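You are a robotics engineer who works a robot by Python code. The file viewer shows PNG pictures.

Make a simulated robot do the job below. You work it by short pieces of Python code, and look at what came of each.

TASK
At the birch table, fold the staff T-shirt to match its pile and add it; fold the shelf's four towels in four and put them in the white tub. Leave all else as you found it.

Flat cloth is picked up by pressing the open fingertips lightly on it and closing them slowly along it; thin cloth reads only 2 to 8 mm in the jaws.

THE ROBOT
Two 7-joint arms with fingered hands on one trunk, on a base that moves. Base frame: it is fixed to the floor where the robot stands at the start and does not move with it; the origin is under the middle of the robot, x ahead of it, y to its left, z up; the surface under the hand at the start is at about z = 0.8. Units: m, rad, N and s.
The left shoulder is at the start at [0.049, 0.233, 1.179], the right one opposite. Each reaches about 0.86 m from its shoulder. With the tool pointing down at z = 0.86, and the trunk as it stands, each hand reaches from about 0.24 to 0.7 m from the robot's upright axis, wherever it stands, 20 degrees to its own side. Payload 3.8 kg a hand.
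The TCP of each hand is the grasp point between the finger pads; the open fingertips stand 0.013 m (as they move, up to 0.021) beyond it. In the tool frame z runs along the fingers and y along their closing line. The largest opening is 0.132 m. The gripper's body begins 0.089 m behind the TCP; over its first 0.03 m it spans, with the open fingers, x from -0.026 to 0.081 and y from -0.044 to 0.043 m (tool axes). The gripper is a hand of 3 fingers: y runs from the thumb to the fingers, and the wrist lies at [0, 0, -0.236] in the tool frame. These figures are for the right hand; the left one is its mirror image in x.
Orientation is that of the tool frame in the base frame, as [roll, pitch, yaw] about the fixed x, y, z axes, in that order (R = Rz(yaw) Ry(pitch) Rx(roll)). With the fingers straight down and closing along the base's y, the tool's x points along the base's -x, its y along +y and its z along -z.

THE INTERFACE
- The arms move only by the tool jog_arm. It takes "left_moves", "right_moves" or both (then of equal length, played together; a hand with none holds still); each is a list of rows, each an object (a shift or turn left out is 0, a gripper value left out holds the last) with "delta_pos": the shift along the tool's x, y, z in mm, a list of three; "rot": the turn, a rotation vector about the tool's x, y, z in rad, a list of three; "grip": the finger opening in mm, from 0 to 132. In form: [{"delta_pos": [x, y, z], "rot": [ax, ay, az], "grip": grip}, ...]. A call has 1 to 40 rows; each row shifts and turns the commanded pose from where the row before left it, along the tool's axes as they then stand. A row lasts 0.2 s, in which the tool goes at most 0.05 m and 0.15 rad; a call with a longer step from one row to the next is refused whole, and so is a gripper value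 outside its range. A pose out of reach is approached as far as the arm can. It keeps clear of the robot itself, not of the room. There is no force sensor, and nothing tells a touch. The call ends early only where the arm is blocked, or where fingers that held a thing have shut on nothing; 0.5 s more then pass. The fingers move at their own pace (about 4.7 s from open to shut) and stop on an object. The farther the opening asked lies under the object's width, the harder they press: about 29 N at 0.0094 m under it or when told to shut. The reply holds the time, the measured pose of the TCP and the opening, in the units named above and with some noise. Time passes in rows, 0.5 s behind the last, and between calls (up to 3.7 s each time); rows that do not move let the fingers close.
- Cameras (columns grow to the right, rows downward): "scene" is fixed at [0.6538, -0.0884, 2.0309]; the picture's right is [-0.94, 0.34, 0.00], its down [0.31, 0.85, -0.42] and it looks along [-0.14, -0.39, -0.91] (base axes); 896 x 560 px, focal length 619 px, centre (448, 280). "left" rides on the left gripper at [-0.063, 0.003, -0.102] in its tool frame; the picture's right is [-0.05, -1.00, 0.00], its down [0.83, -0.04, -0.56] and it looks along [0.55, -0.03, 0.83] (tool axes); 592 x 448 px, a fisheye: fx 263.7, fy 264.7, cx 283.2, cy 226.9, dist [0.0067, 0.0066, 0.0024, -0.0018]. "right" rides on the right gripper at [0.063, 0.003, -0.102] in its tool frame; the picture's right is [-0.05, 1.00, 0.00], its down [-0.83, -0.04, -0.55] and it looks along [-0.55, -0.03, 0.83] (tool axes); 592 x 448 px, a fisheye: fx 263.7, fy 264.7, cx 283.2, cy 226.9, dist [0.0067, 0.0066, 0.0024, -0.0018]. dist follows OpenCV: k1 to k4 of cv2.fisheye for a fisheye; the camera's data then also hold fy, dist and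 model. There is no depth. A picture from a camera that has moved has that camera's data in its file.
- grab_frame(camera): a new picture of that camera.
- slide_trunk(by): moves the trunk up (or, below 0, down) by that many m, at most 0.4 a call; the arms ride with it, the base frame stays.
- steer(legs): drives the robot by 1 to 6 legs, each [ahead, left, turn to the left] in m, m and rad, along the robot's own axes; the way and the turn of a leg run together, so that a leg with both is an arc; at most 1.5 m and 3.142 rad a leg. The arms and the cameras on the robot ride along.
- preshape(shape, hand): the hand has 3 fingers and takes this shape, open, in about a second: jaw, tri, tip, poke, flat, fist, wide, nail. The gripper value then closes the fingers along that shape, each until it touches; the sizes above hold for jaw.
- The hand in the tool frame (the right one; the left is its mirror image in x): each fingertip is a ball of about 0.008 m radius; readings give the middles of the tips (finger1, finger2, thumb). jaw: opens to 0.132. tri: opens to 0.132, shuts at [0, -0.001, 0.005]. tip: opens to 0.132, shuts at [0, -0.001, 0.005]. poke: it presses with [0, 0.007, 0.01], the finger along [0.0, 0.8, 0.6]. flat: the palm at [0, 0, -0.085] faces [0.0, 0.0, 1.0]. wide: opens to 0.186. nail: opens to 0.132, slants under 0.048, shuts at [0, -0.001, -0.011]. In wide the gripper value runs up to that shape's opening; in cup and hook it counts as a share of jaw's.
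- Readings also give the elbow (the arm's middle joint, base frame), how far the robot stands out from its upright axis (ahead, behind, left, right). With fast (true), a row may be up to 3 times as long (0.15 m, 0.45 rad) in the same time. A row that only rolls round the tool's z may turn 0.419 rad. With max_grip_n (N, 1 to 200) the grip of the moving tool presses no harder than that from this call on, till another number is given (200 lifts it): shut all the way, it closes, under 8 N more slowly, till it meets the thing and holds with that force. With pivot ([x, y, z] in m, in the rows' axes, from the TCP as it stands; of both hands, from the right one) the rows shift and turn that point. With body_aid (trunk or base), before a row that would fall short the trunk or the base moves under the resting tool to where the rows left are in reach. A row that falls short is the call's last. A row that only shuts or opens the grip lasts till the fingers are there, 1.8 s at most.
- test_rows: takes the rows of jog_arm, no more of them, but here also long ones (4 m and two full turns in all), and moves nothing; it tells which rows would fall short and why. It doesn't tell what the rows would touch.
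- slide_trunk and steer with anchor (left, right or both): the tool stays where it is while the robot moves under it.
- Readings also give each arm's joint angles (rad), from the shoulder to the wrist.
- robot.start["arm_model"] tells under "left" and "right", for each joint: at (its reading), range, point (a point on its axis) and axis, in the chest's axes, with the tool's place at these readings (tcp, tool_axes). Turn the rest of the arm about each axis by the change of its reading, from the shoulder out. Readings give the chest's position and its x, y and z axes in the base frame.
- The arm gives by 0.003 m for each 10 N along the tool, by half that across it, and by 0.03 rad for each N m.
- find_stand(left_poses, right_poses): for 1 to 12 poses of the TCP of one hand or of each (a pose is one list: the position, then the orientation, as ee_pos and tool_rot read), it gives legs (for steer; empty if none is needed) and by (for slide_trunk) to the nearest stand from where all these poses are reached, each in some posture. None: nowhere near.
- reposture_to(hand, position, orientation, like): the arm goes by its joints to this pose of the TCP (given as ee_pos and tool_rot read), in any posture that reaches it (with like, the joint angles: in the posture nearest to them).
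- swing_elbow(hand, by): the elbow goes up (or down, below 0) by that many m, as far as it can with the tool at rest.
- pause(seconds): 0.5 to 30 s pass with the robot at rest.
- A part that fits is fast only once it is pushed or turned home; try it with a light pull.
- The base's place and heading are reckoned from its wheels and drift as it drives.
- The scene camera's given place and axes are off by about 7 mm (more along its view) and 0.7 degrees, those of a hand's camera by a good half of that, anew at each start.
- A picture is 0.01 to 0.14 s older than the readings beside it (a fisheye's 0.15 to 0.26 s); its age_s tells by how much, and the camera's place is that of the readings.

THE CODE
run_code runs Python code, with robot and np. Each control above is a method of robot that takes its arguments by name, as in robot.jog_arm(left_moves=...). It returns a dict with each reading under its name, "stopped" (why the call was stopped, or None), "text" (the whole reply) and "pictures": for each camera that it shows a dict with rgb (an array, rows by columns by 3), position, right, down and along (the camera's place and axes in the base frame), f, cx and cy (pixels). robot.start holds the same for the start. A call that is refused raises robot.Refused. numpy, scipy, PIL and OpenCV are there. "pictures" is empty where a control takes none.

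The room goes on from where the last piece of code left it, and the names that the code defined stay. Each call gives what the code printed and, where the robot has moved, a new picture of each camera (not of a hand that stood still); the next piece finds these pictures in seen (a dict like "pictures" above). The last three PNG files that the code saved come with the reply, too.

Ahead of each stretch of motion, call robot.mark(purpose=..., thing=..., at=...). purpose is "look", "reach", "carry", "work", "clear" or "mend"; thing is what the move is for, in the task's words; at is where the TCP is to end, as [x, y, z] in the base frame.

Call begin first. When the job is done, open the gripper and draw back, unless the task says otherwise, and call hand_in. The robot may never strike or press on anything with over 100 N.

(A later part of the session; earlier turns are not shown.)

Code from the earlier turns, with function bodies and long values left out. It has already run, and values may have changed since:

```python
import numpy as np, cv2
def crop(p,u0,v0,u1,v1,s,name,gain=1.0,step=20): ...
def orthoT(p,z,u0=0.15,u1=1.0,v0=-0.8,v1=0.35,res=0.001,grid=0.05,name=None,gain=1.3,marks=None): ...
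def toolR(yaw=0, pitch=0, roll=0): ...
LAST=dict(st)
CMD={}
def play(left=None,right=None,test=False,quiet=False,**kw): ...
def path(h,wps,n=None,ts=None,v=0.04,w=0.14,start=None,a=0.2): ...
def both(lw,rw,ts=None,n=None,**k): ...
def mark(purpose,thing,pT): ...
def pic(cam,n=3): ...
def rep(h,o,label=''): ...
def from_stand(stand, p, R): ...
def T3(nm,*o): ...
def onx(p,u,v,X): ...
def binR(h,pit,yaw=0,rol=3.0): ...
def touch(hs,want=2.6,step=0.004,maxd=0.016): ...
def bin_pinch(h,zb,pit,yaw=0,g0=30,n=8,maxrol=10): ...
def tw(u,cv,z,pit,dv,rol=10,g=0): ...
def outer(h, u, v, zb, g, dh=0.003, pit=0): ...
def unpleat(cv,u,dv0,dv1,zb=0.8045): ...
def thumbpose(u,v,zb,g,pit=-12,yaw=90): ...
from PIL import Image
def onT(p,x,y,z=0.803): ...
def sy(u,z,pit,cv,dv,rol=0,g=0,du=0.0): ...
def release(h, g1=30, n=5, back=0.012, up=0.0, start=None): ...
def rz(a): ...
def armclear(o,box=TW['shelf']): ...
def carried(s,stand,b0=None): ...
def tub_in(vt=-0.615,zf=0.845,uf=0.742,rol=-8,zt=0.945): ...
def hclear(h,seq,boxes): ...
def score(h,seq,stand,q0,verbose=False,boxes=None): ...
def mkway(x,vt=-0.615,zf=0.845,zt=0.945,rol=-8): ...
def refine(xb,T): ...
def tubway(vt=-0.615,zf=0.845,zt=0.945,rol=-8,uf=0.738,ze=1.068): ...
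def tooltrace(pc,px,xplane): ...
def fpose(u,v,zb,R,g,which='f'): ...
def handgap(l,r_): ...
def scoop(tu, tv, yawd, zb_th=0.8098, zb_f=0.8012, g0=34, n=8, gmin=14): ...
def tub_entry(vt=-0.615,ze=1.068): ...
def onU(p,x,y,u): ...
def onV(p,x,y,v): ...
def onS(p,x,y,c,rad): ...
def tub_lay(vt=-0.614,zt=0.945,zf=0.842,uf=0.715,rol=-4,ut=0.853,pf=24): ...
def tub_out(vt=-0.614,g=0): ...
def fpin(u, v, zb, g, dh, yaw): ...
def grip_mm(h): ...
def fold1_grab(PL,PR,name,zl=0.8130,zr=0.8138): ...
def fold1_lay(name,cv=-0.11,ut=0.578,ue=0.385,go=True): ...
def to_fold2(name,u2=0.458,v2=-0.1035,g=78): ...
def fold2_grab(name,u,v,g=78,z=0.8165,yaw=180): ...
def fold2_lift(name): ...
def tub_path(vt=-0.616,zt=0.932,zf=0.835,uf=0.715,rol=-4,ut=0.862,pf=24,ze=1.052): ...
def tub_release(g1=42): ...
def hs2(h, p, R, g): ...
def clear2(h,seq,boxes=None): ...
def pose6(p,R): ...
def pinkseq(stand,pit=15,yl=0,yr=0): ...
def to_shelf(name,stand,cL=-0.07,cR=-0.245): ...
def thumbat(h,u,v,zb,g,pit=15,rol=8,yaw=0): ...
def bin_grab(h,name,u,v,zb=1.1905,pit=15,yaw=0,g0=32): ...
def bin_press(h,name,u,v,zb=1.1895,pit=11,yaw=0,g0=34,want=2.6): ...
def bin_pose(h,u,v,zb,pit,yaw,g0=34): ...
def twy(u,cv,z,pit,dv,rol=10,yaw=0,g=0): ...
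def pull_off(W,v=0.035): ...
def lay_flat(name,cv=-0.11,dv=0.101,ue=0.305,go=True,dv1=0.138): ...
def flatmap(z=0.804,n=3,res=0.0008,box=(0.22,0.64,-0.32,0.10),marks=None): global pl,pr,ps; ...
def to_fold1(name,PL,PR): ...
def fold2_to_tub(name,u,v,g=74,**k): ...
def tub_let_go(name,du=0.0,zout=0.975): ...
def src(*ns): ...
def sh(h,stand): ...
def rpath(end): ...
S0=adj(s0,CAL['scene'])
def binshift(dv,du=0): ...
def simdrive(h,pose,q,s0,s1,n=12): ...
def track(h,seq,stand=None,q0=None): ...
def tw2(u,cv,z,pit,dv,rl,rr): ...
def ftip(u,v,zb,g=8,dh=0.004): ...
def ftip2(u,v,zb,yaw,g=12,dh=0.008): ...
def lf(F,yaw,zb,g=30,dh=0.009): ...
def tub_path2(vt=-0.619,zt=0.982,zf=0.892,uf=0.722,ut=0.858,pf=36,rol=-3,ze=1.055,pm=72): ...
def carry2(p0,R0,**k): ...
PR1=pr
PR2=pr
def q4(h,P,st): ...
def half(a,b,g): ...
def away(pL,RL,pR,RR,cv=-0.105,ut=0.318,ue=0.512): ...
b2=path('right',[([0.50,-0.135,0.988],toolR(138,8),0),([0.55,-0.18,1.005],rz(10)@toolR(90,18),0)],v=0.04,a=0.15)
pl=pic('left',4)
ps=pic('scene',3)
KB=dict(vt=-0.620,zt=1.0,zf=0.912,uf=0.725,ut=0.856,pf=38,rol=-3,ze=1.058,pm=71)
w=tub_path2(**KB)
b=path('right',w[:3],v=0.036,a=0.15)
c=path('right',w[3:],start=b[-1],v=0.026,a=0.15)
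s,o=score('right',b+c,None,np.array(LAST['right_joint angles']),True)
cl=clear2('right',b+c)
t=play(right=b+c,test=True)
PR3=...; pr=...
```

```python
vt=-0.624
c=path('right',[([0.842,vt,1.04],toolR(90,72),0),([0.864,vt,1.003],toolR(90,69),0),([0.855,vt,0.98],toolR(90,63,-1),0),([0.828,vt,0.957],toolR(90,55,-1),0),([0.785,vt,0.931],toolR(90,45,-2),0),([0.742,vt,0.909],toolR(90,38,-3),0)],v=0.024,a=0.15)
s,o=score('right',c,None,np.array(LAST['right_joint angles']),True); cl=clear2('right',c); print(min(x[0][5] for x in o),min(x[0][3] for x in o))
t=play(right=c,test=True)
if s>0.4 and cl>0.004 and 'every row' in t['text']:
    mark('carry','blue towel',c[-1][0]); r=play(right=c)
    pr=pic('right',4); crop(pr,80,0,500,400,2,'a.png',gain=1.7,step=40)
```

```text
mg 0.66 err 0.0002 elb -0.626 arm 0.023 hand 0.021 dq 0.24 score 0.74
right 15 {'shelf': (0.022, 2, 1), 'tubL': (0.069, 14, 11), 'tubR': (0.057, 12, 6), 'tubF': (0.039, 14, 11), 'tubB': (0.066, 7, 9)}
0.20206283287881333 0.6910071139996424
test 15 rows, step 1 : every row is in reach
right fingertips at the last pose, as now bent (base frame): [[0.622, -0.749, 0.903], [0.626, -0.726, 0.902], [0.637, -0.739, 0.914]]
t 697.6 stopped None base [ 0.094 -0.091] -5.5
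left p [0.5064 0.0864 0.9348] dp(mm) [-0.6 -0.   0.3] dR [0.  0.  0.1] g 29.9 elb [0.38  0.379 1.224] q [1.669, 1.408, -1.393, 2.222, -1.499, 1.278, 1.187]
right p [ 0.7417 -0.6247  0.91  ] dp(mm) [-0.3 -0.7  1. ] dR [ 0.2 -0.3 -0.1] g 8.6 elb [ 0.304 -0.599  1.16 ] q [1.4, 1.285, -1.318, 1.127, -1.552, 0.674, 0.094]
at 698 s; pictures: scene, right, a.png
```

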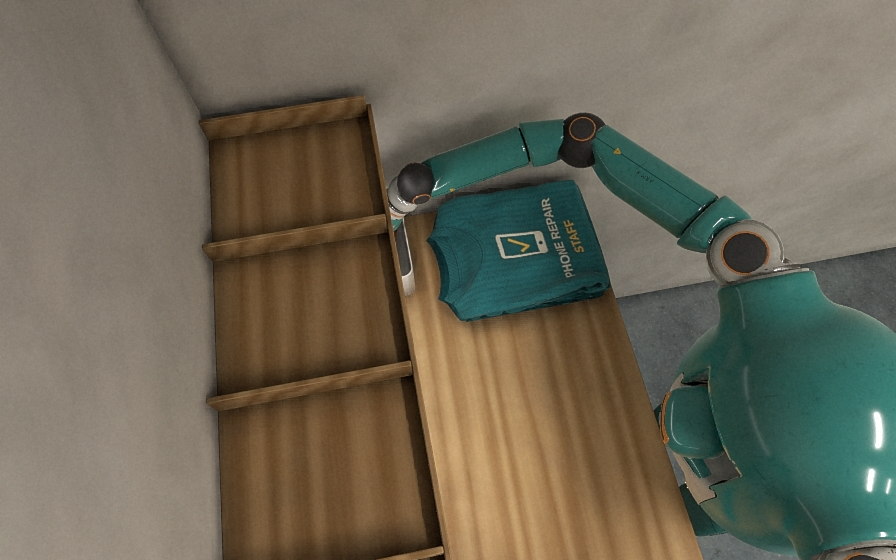

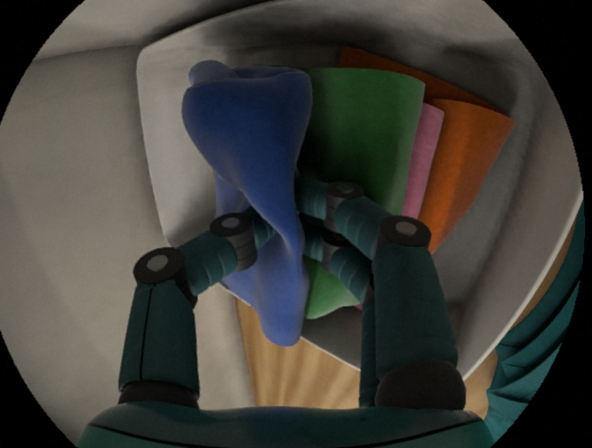

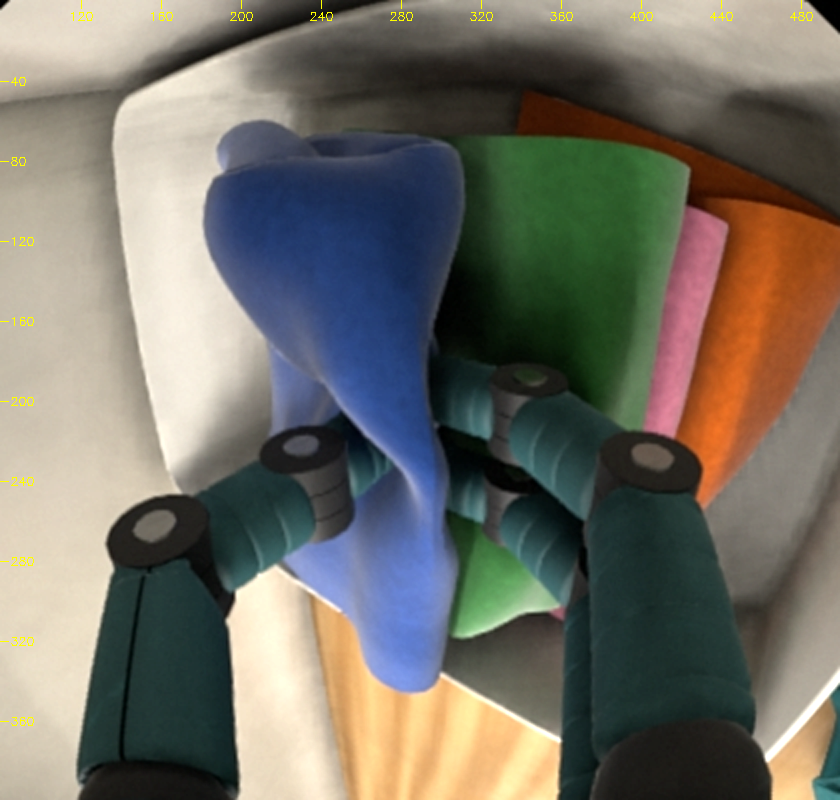

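```python
p0,R0,_=CMD['right']
a=path('right',[(p0+[-0.008,0,0.002],R0,36),(p0+[-0.012,0,0.014],toolR(90,36,-3),76)],n=10)
b=path('right',[([p0[0]-0.016,p0[1]+0.003,p0[2]+0.05],toolR(90,40,-3),78),([0.715,-0.612,1.005],toolR(90,46,-4),70)],start=a[-1],v=0.025)
if clear2('right',a+b)>0.003:
    mark('clear','blue towel',b[-1][0]); r=play(right=a+b)
    pr=pic('right',5); PR4=pr; crop(pr,170,0,550,320,3,'a.png',gain=1.8,step=20)
```

```text
right 14 {'shelf': (0.034, 13, 2), 'tubL': (0.069, 4, 11), 'tubR': (0.056, 7, 6), 'tubF': (0.018, 7, 11), 'tubB': (0.126, 9, 13)}
t 701.4 stopped None base [ 0.094 -0.091] -5.5
left p [0.5064 0.0864 0.9348] dp(mm) [-0.6 -0.   0.3] dR [0.  0.  0.1] g 29.9 elb [0.38  0.379 1.224] q [1.669, 1.408, -1.393, 2.222, -1.499, 1.278, 1.187]
right p [ 0.7144 -0.6119  1.0055] dp(mm) [-0.6  0.1  0.5] dR [-0.1  0.1  0.2] g 67.4 elb [ 0.249 -0.626  1.206] q [1.454, 1.517, -1.272, 1.464, -1.702, 0.665, 0.307]
at 701 s; pictures: scene, right, a.png
```

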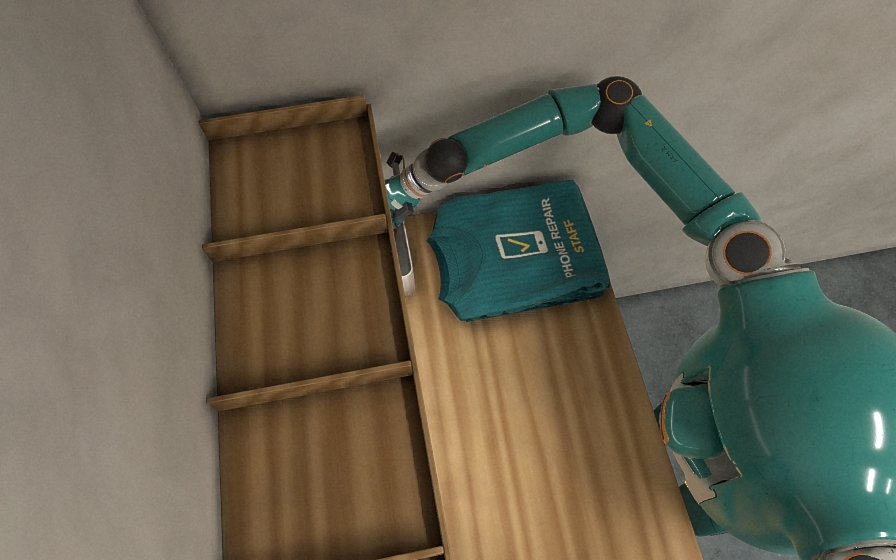

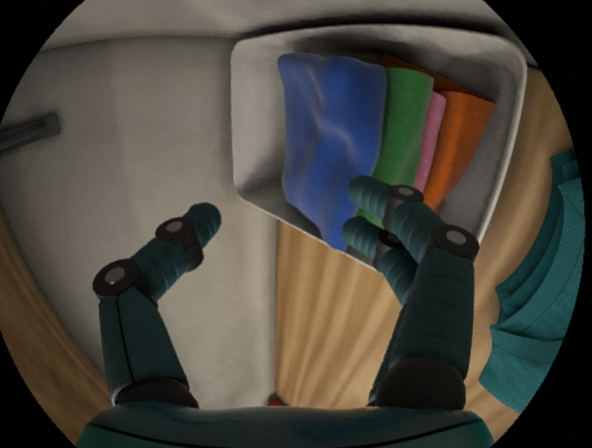

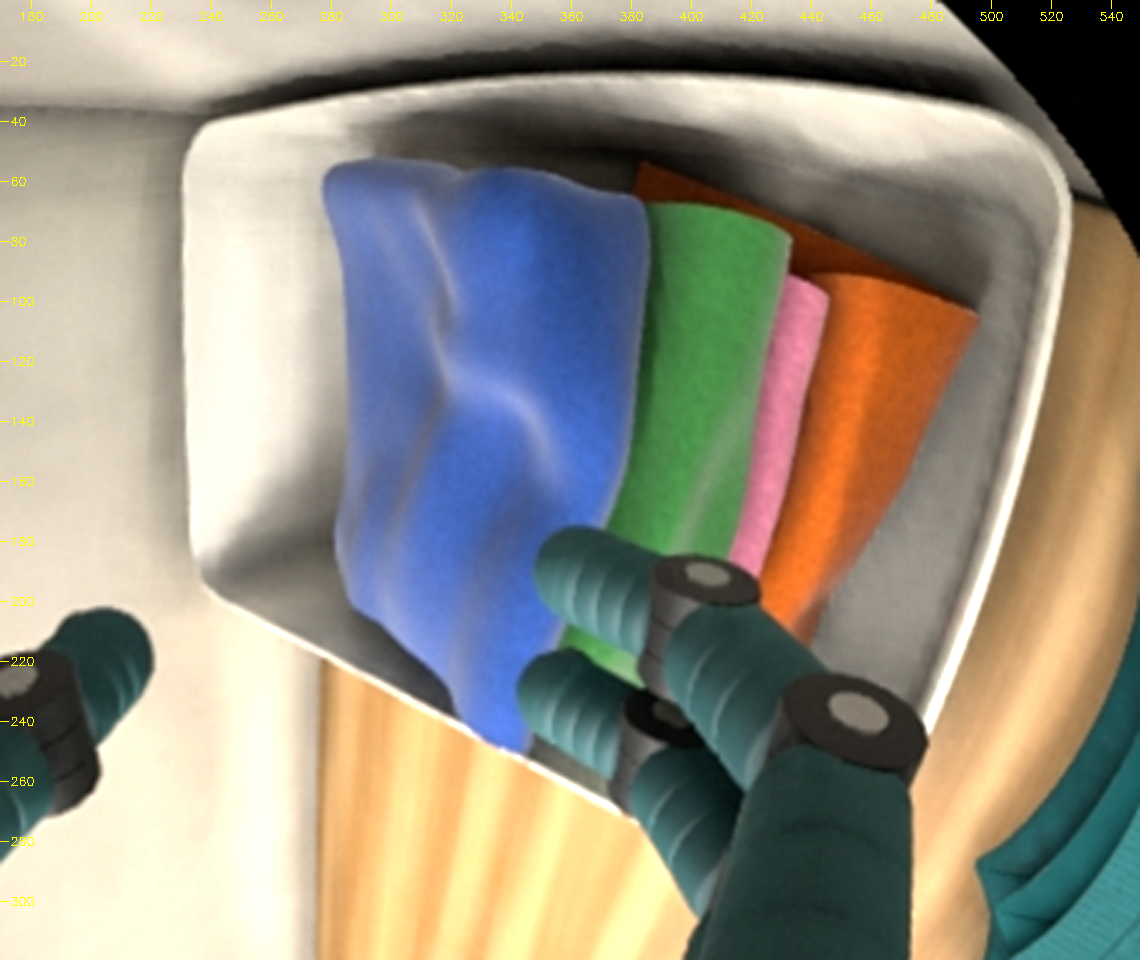

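```python
a=path('right',[([0.70,-0.585,1.04],rz(3)@toolR(90,42,-2),70),([0.685,-0.545,1.065],rz(5)@toolR(90,38),70)],v=0.025)
cl=clear2('right',a); o=track('right',a); rep('right',o); print(armclear(o))
for z in(0.86,0.88,0.90,0.92): print(z,[onT(PR4,*px,z)[:2].round(3) for px in[(279,57),(384,68),(286,200),(340,250),(372,175),(284,130)]])
```

```text
right 5 {'shelf': (-0.002, 4, 3), 'tubL': (0.092, 0, 9), 'tubR': (0.107, 0, 5), 'tubF': (0.08, 0, 10), 'tubB': (0.199, 0, 13)}
    right maxerr 0.0 elb vmin -0.626 zmin 1.21 end elb [ 0.25 -0.62  1.23] wr vmin -0.597 margins [1.36 1.02 1.3  0.95 1.2  1.04 2.72]
0.062
0.86 [array([ 0.871, -0.705]), array([ 0.741, -0.693]), array([ 0.857, -0.526]), array([ 0.766, -0.494]), array([ 0.742, -0.593]), array([ 0.862, -0.617])]
0.88 [array([ 0.85 , -0.702]), array([ 0.731, -0.692]), array([ 0.837, -0.54 ]), array([ 0.754, -0.51 ]), array([ 0.732, -0.601]), array([ 0.842, -0.623])]
0.9 [array([ 0.829, -0.7  ]), array([ 0.722, -0.69 ]), array([ 0.817, -0.553]), array([ 0.743, -0.526]), array([ 0.722, -0.608]), array([ 0.821, -0.628])]
0.92 [array([ 0.807, -0.697]), array([ 0.712, -0.688]), array([ 0.797, -0.566]), array([ 0.731, -0.543]), array([ 0.713, -0.615]), array([ 0.801, -0.633])]
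at 701 s; pictures: none, as the robot has not moved
```

```python
a=path('right',[([0.685,-0.602,1.018],rz(2)@toolR(90,42,-3),70),([0.645,-0.585,1.025],rz(3)@toolR(90,36,-3),70)],v=0.025)
cl=clear2('right',a); o=track('right',a); rep('right',o)
t=play(right=a,test=True)
if cl>0.015 and min(x[2][3][1] for x in o)>-0.657 and 'every row' in t['text']:
    mark('clear','blue towel',a[-1][0]); r=play(right=a)
    pr=pic('right',5); PR5=pr; crop(pr,110,0,450,290,3,'a.png',gain=1.8,step=20)
```

```text
right 4 {'shelf': (0.033, 0, 2), 'tubL': (0.091, 0, 9), 'tubR': (0.102, 0, 5), 'tubF': (0.072, 0, 10), 'tubB': (0.203, 0, 13)}
    right maxerr 0.0 elb vmin -0.634 zmin 1.21 end elb [ 0.21 -0.63  1.23] wr vmin -0.6 margins [1.45 0.91 1.3  0.85 1.21 1.11 2.71]
test 4 rows, step 1 : every row is in reach
right fingertips at the last pose, as now bent (base frame): [[0.506, -0.693, 0.997], [0.51, -0.67, 0.997], [0.576, -0.686, 1.047]]
t 702.7 stopped None base [ 0.094 -0.091] -5.5
left p [0.5064 0.0864 0.9349] dp(mm) [-0.6 -0.   0.4] dR [0.  0.  0.1] g 29.9 elb [0.38  0.379 1.224] q [1.669, 1.408, -1.393, 2.222, -1.499, 1.278, 1.187]
right p [ 0.6445 -0.5851  1.0254] dp(mm) [-0.5 -0.1  0.4] dR [ 0.1 -0.   0. ] g 69.4 elb [ 0.211 -0.635  1.232] q [1.499, 1.656, -1.234, 1.669, -1.58, 0.899, 0.286]
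at 703 s; pictures: scene, right, a.png
```

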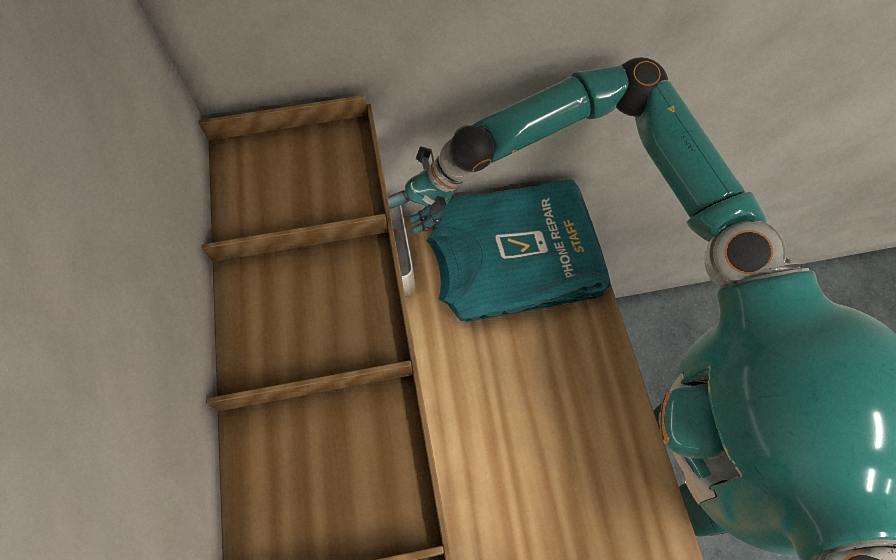

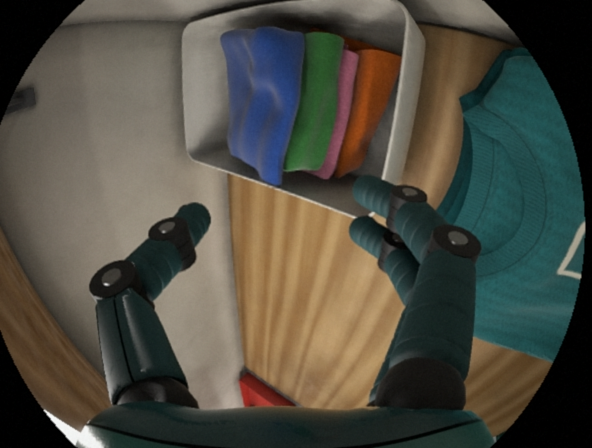

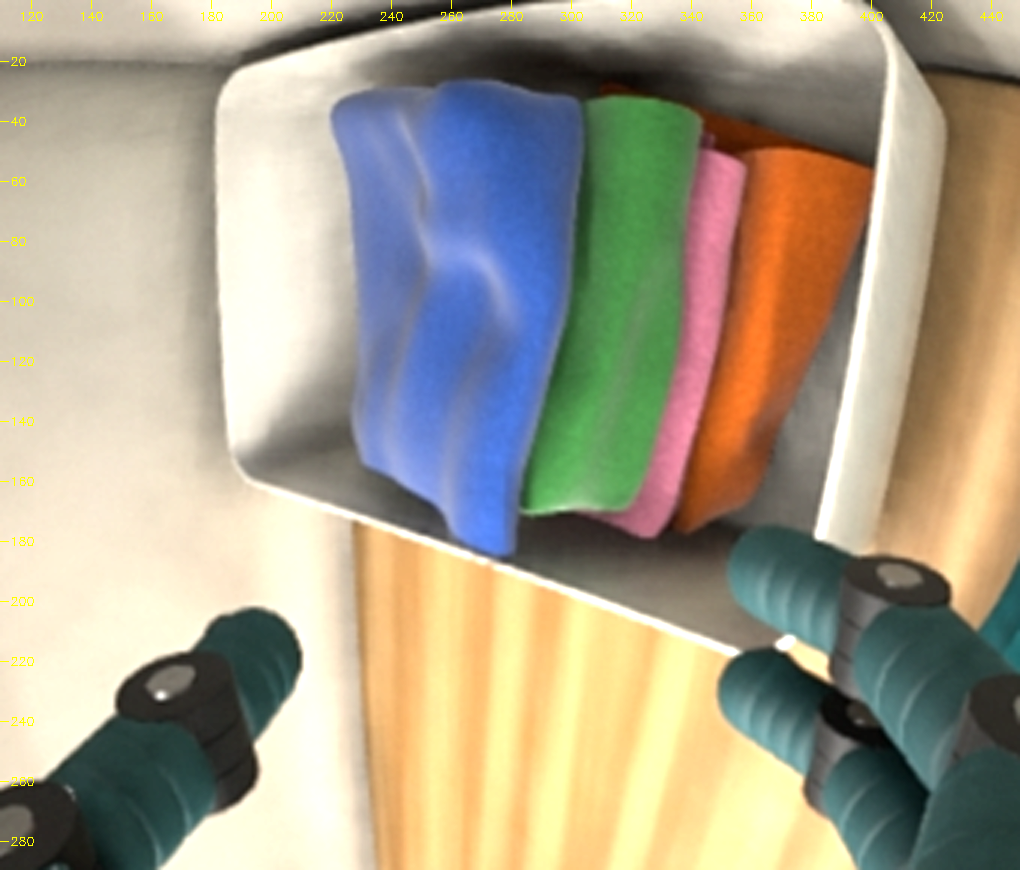

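```python
T3('blue far right',(PR4,279,57),(PR5,221,35))
T3('blue near right',(PR4,384,67),(PR5,302,34))
T3('blue far left',(PR4,286,200),(PR5,230,153))
T3('blue near left',(PR4,343,251),(PR5,280,184))
T3('blue mid crease',(PR4,318,128),(PR5,253,86))
T3('blue mid bump',(PR4,343,136),(PR5,271,88))
T3('blue notch right',(PR4,324,58),(PR5,255,29))
T3('green near right',(PR4,433,79),(PR5,342.5,39))
T3('pink near right',(PR4,445,97),(PR5,357.5,54))
T3('orange near right',(PR4,495,105),(PR5,400,57))
T3('orange far corner',(PR4,383.5,53.5),(PR5,310,28))
T3('rim far left',(PR4,238,196),(PR5,190,157))
```

```text
blue far right [ 0.864  -0.705   0.8656] [0.001 0.001]
blue near right [ 0.7348 -0.6931  0.8728] [0. 0.]
blue far left [ 0.8122 -0.5562  0.9034] [0.0012 0.0012]
blue near left [ 0.7276 -0.542   0.9164] [0.0019 0.0019]
blue mid crease [ 0.779  -0.6361  0.8977] [0.0017 0.0017]
blue mid bump [ 0.7476 -0.6353  0.906 ] [0.0013 0.0013]
blue notch right [ 0.7762 -0.6976  0.8974] [0.0014 0.0014]
green near right [ 0.6963 -0.6894  0.8605] [0.0002 0.0002]
pink near right [ 0.6911 -0.6776  0.832 ] [0.0005 0.0005]
orange near right [ 0.6467 -0.6807  0.8248] [0.0002 0.0002]
orange far corner [ 0.7787 -0.7174  0.7846] [0.0003 0.0003]
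rim far left [ 0.8777 -0.5442  0.9189] [0.0017 0.0017]
at 703 s; pictures: none, as the robot has not moved
```

```python
l,r_=both([([0.48,0.086,0.99],toolR(90,8,-4),60),([0.46,0.086,1.04],toolR(90,10,-3),80)],[([0.58,-0.48,1.045],rz(5)@toolR(100,28,-2),76),([0.50,-0.33,1.06],toolR(130,16),80)],v=0.035)
cl=clear2('right',r_); o=track('right',r_); rep('right',o); rep('left',track('left',l))
t=play(left=l,right=r_,test=True)
if cl>0.015 and min(x[2][3][1] for x in o)>-0.657 and 'every row' in t['text']:
    mark('clear','blue towel',r_[-1][0]); r=play(left=l,right=r_)
    ps=pic('scene',5); pl=pic('left',3); pr=pic('right',3)
    a=orthoT(ps,0.855,0.18,0.72,-0.78,-0.38,0.0007,gain=1.5); b=orthoT(S0,0.845,0.18,0.72,-0.78,-0.38,0.0007,gain=1.1)
    Image.fromarray(np.hstack([a,b])).save('a.png')
```

```text
right 10 {'shelf': (0.051, 1, 16), 'tubL': (0.093, 0, 9), 'tubR': (0.14, 0, 5), 'tubF': (0.087, 0, 9), 'tubB': (0.256, 0, 13)}
    right maxerr 0.0 elb vmin -0.635 zmin 1.23 end elb [ 0.29 -0.59  1.26] wr vmin -0.572 margins [1.14 0.88 1.33 0.3  1.26 0.49 2.54]
    left maxerr 0.0001 elb vmin 0.379 zmin 1.23 end elb [0.35 0.39 1.27] wr vmin 0.098 margins [1.06 1.04 1.18 0.08 1.36 0.56 1.56]
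test 10 rows, step 1 : every row is in reach
left fingertips at the last pose, as now bent (base frame): [[0.447, 0.024, 1.031], [0.443, 0.0, 1.032], [0.491, 0.005, 1.041]]
right fingertips at the last pose, as now bent (base frame): [[0.409, -0.441, 1.048], [0.397, -0.42, 1.044], [0.475, -0.386, 1.066]]
t 705.2 stopped None base [ 0.094 -0.091] -5.5
left p [0.4588 0.0859 1.0404] dp(mm) [-1.2 -0.1  0.4] dR [-0.  -0.  -0.1] g 79.0 elb [0.348 0.39  1.274] q [1.899, 1.529, -1.237, 2.433, -1.33, 1.454, 1.443]
right p [ 0.4991 -0.3308  1.0602] dp(mm) [-0.9 -0.8  0.2] dR [-0.2 -0.2 -0.2] g 78.7 elb [ 0.29  -0.591  1.263] q [1.854, 1.4, -1.183, 2.218, -1.461, 1.506, 0.469]
at 705 s; pictures: scene, right, left, a.png
```

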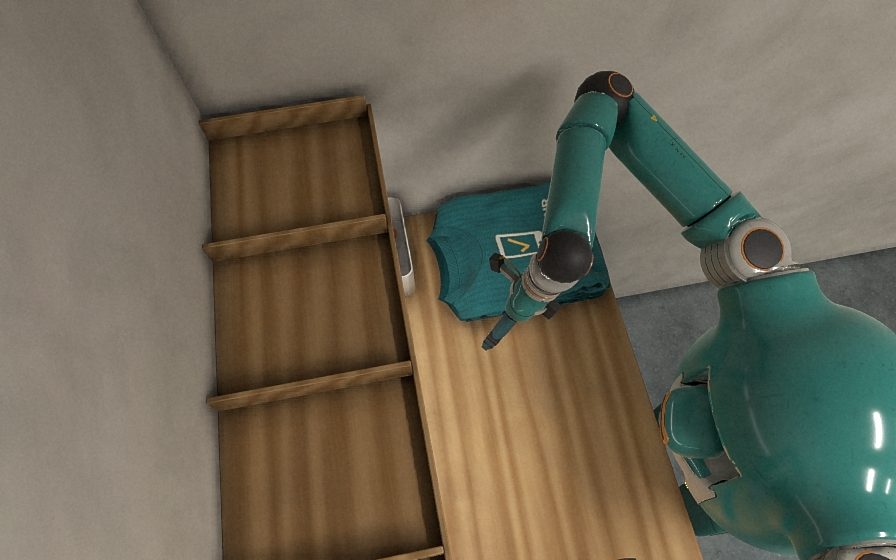

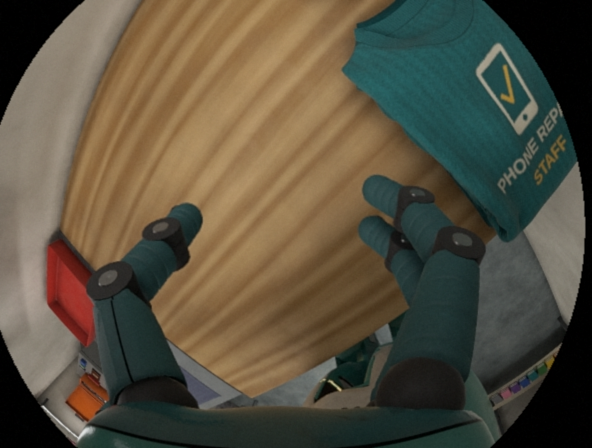

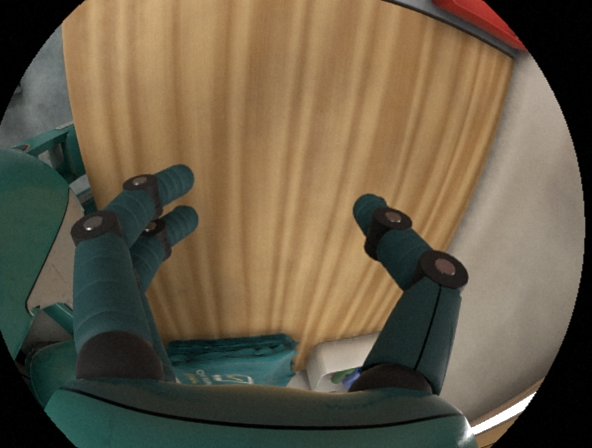

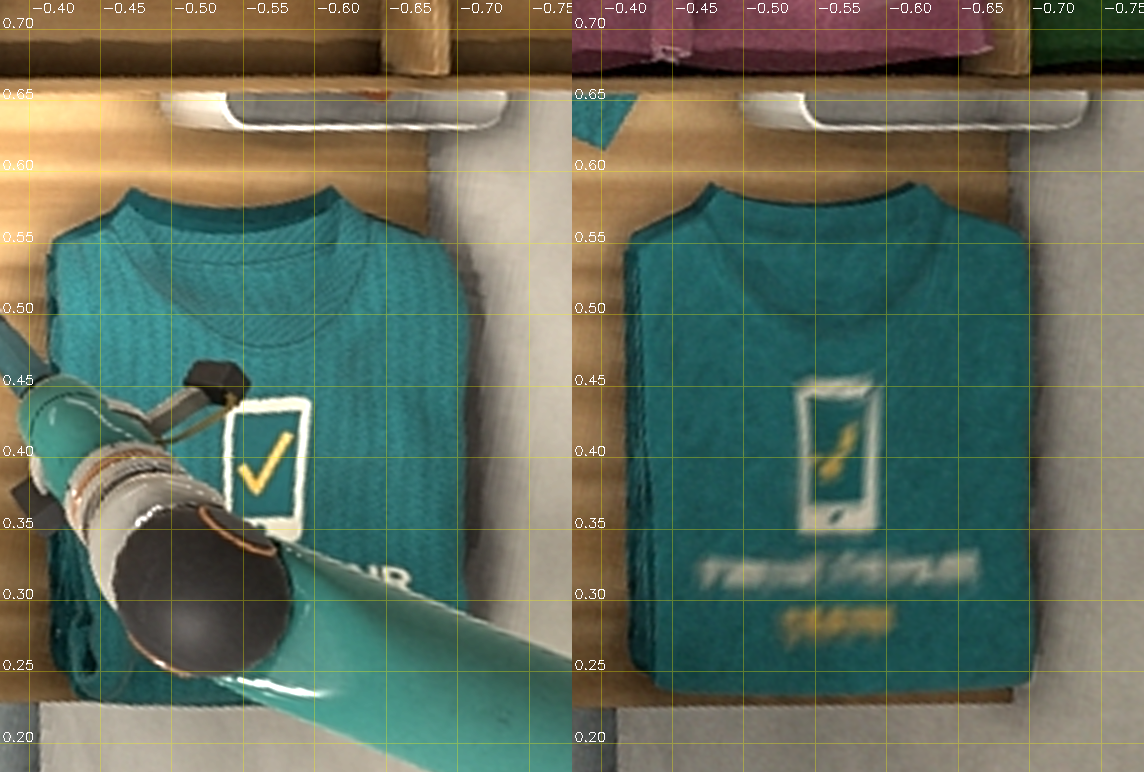

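Request:
hand_in()

```text
Handed in.
```

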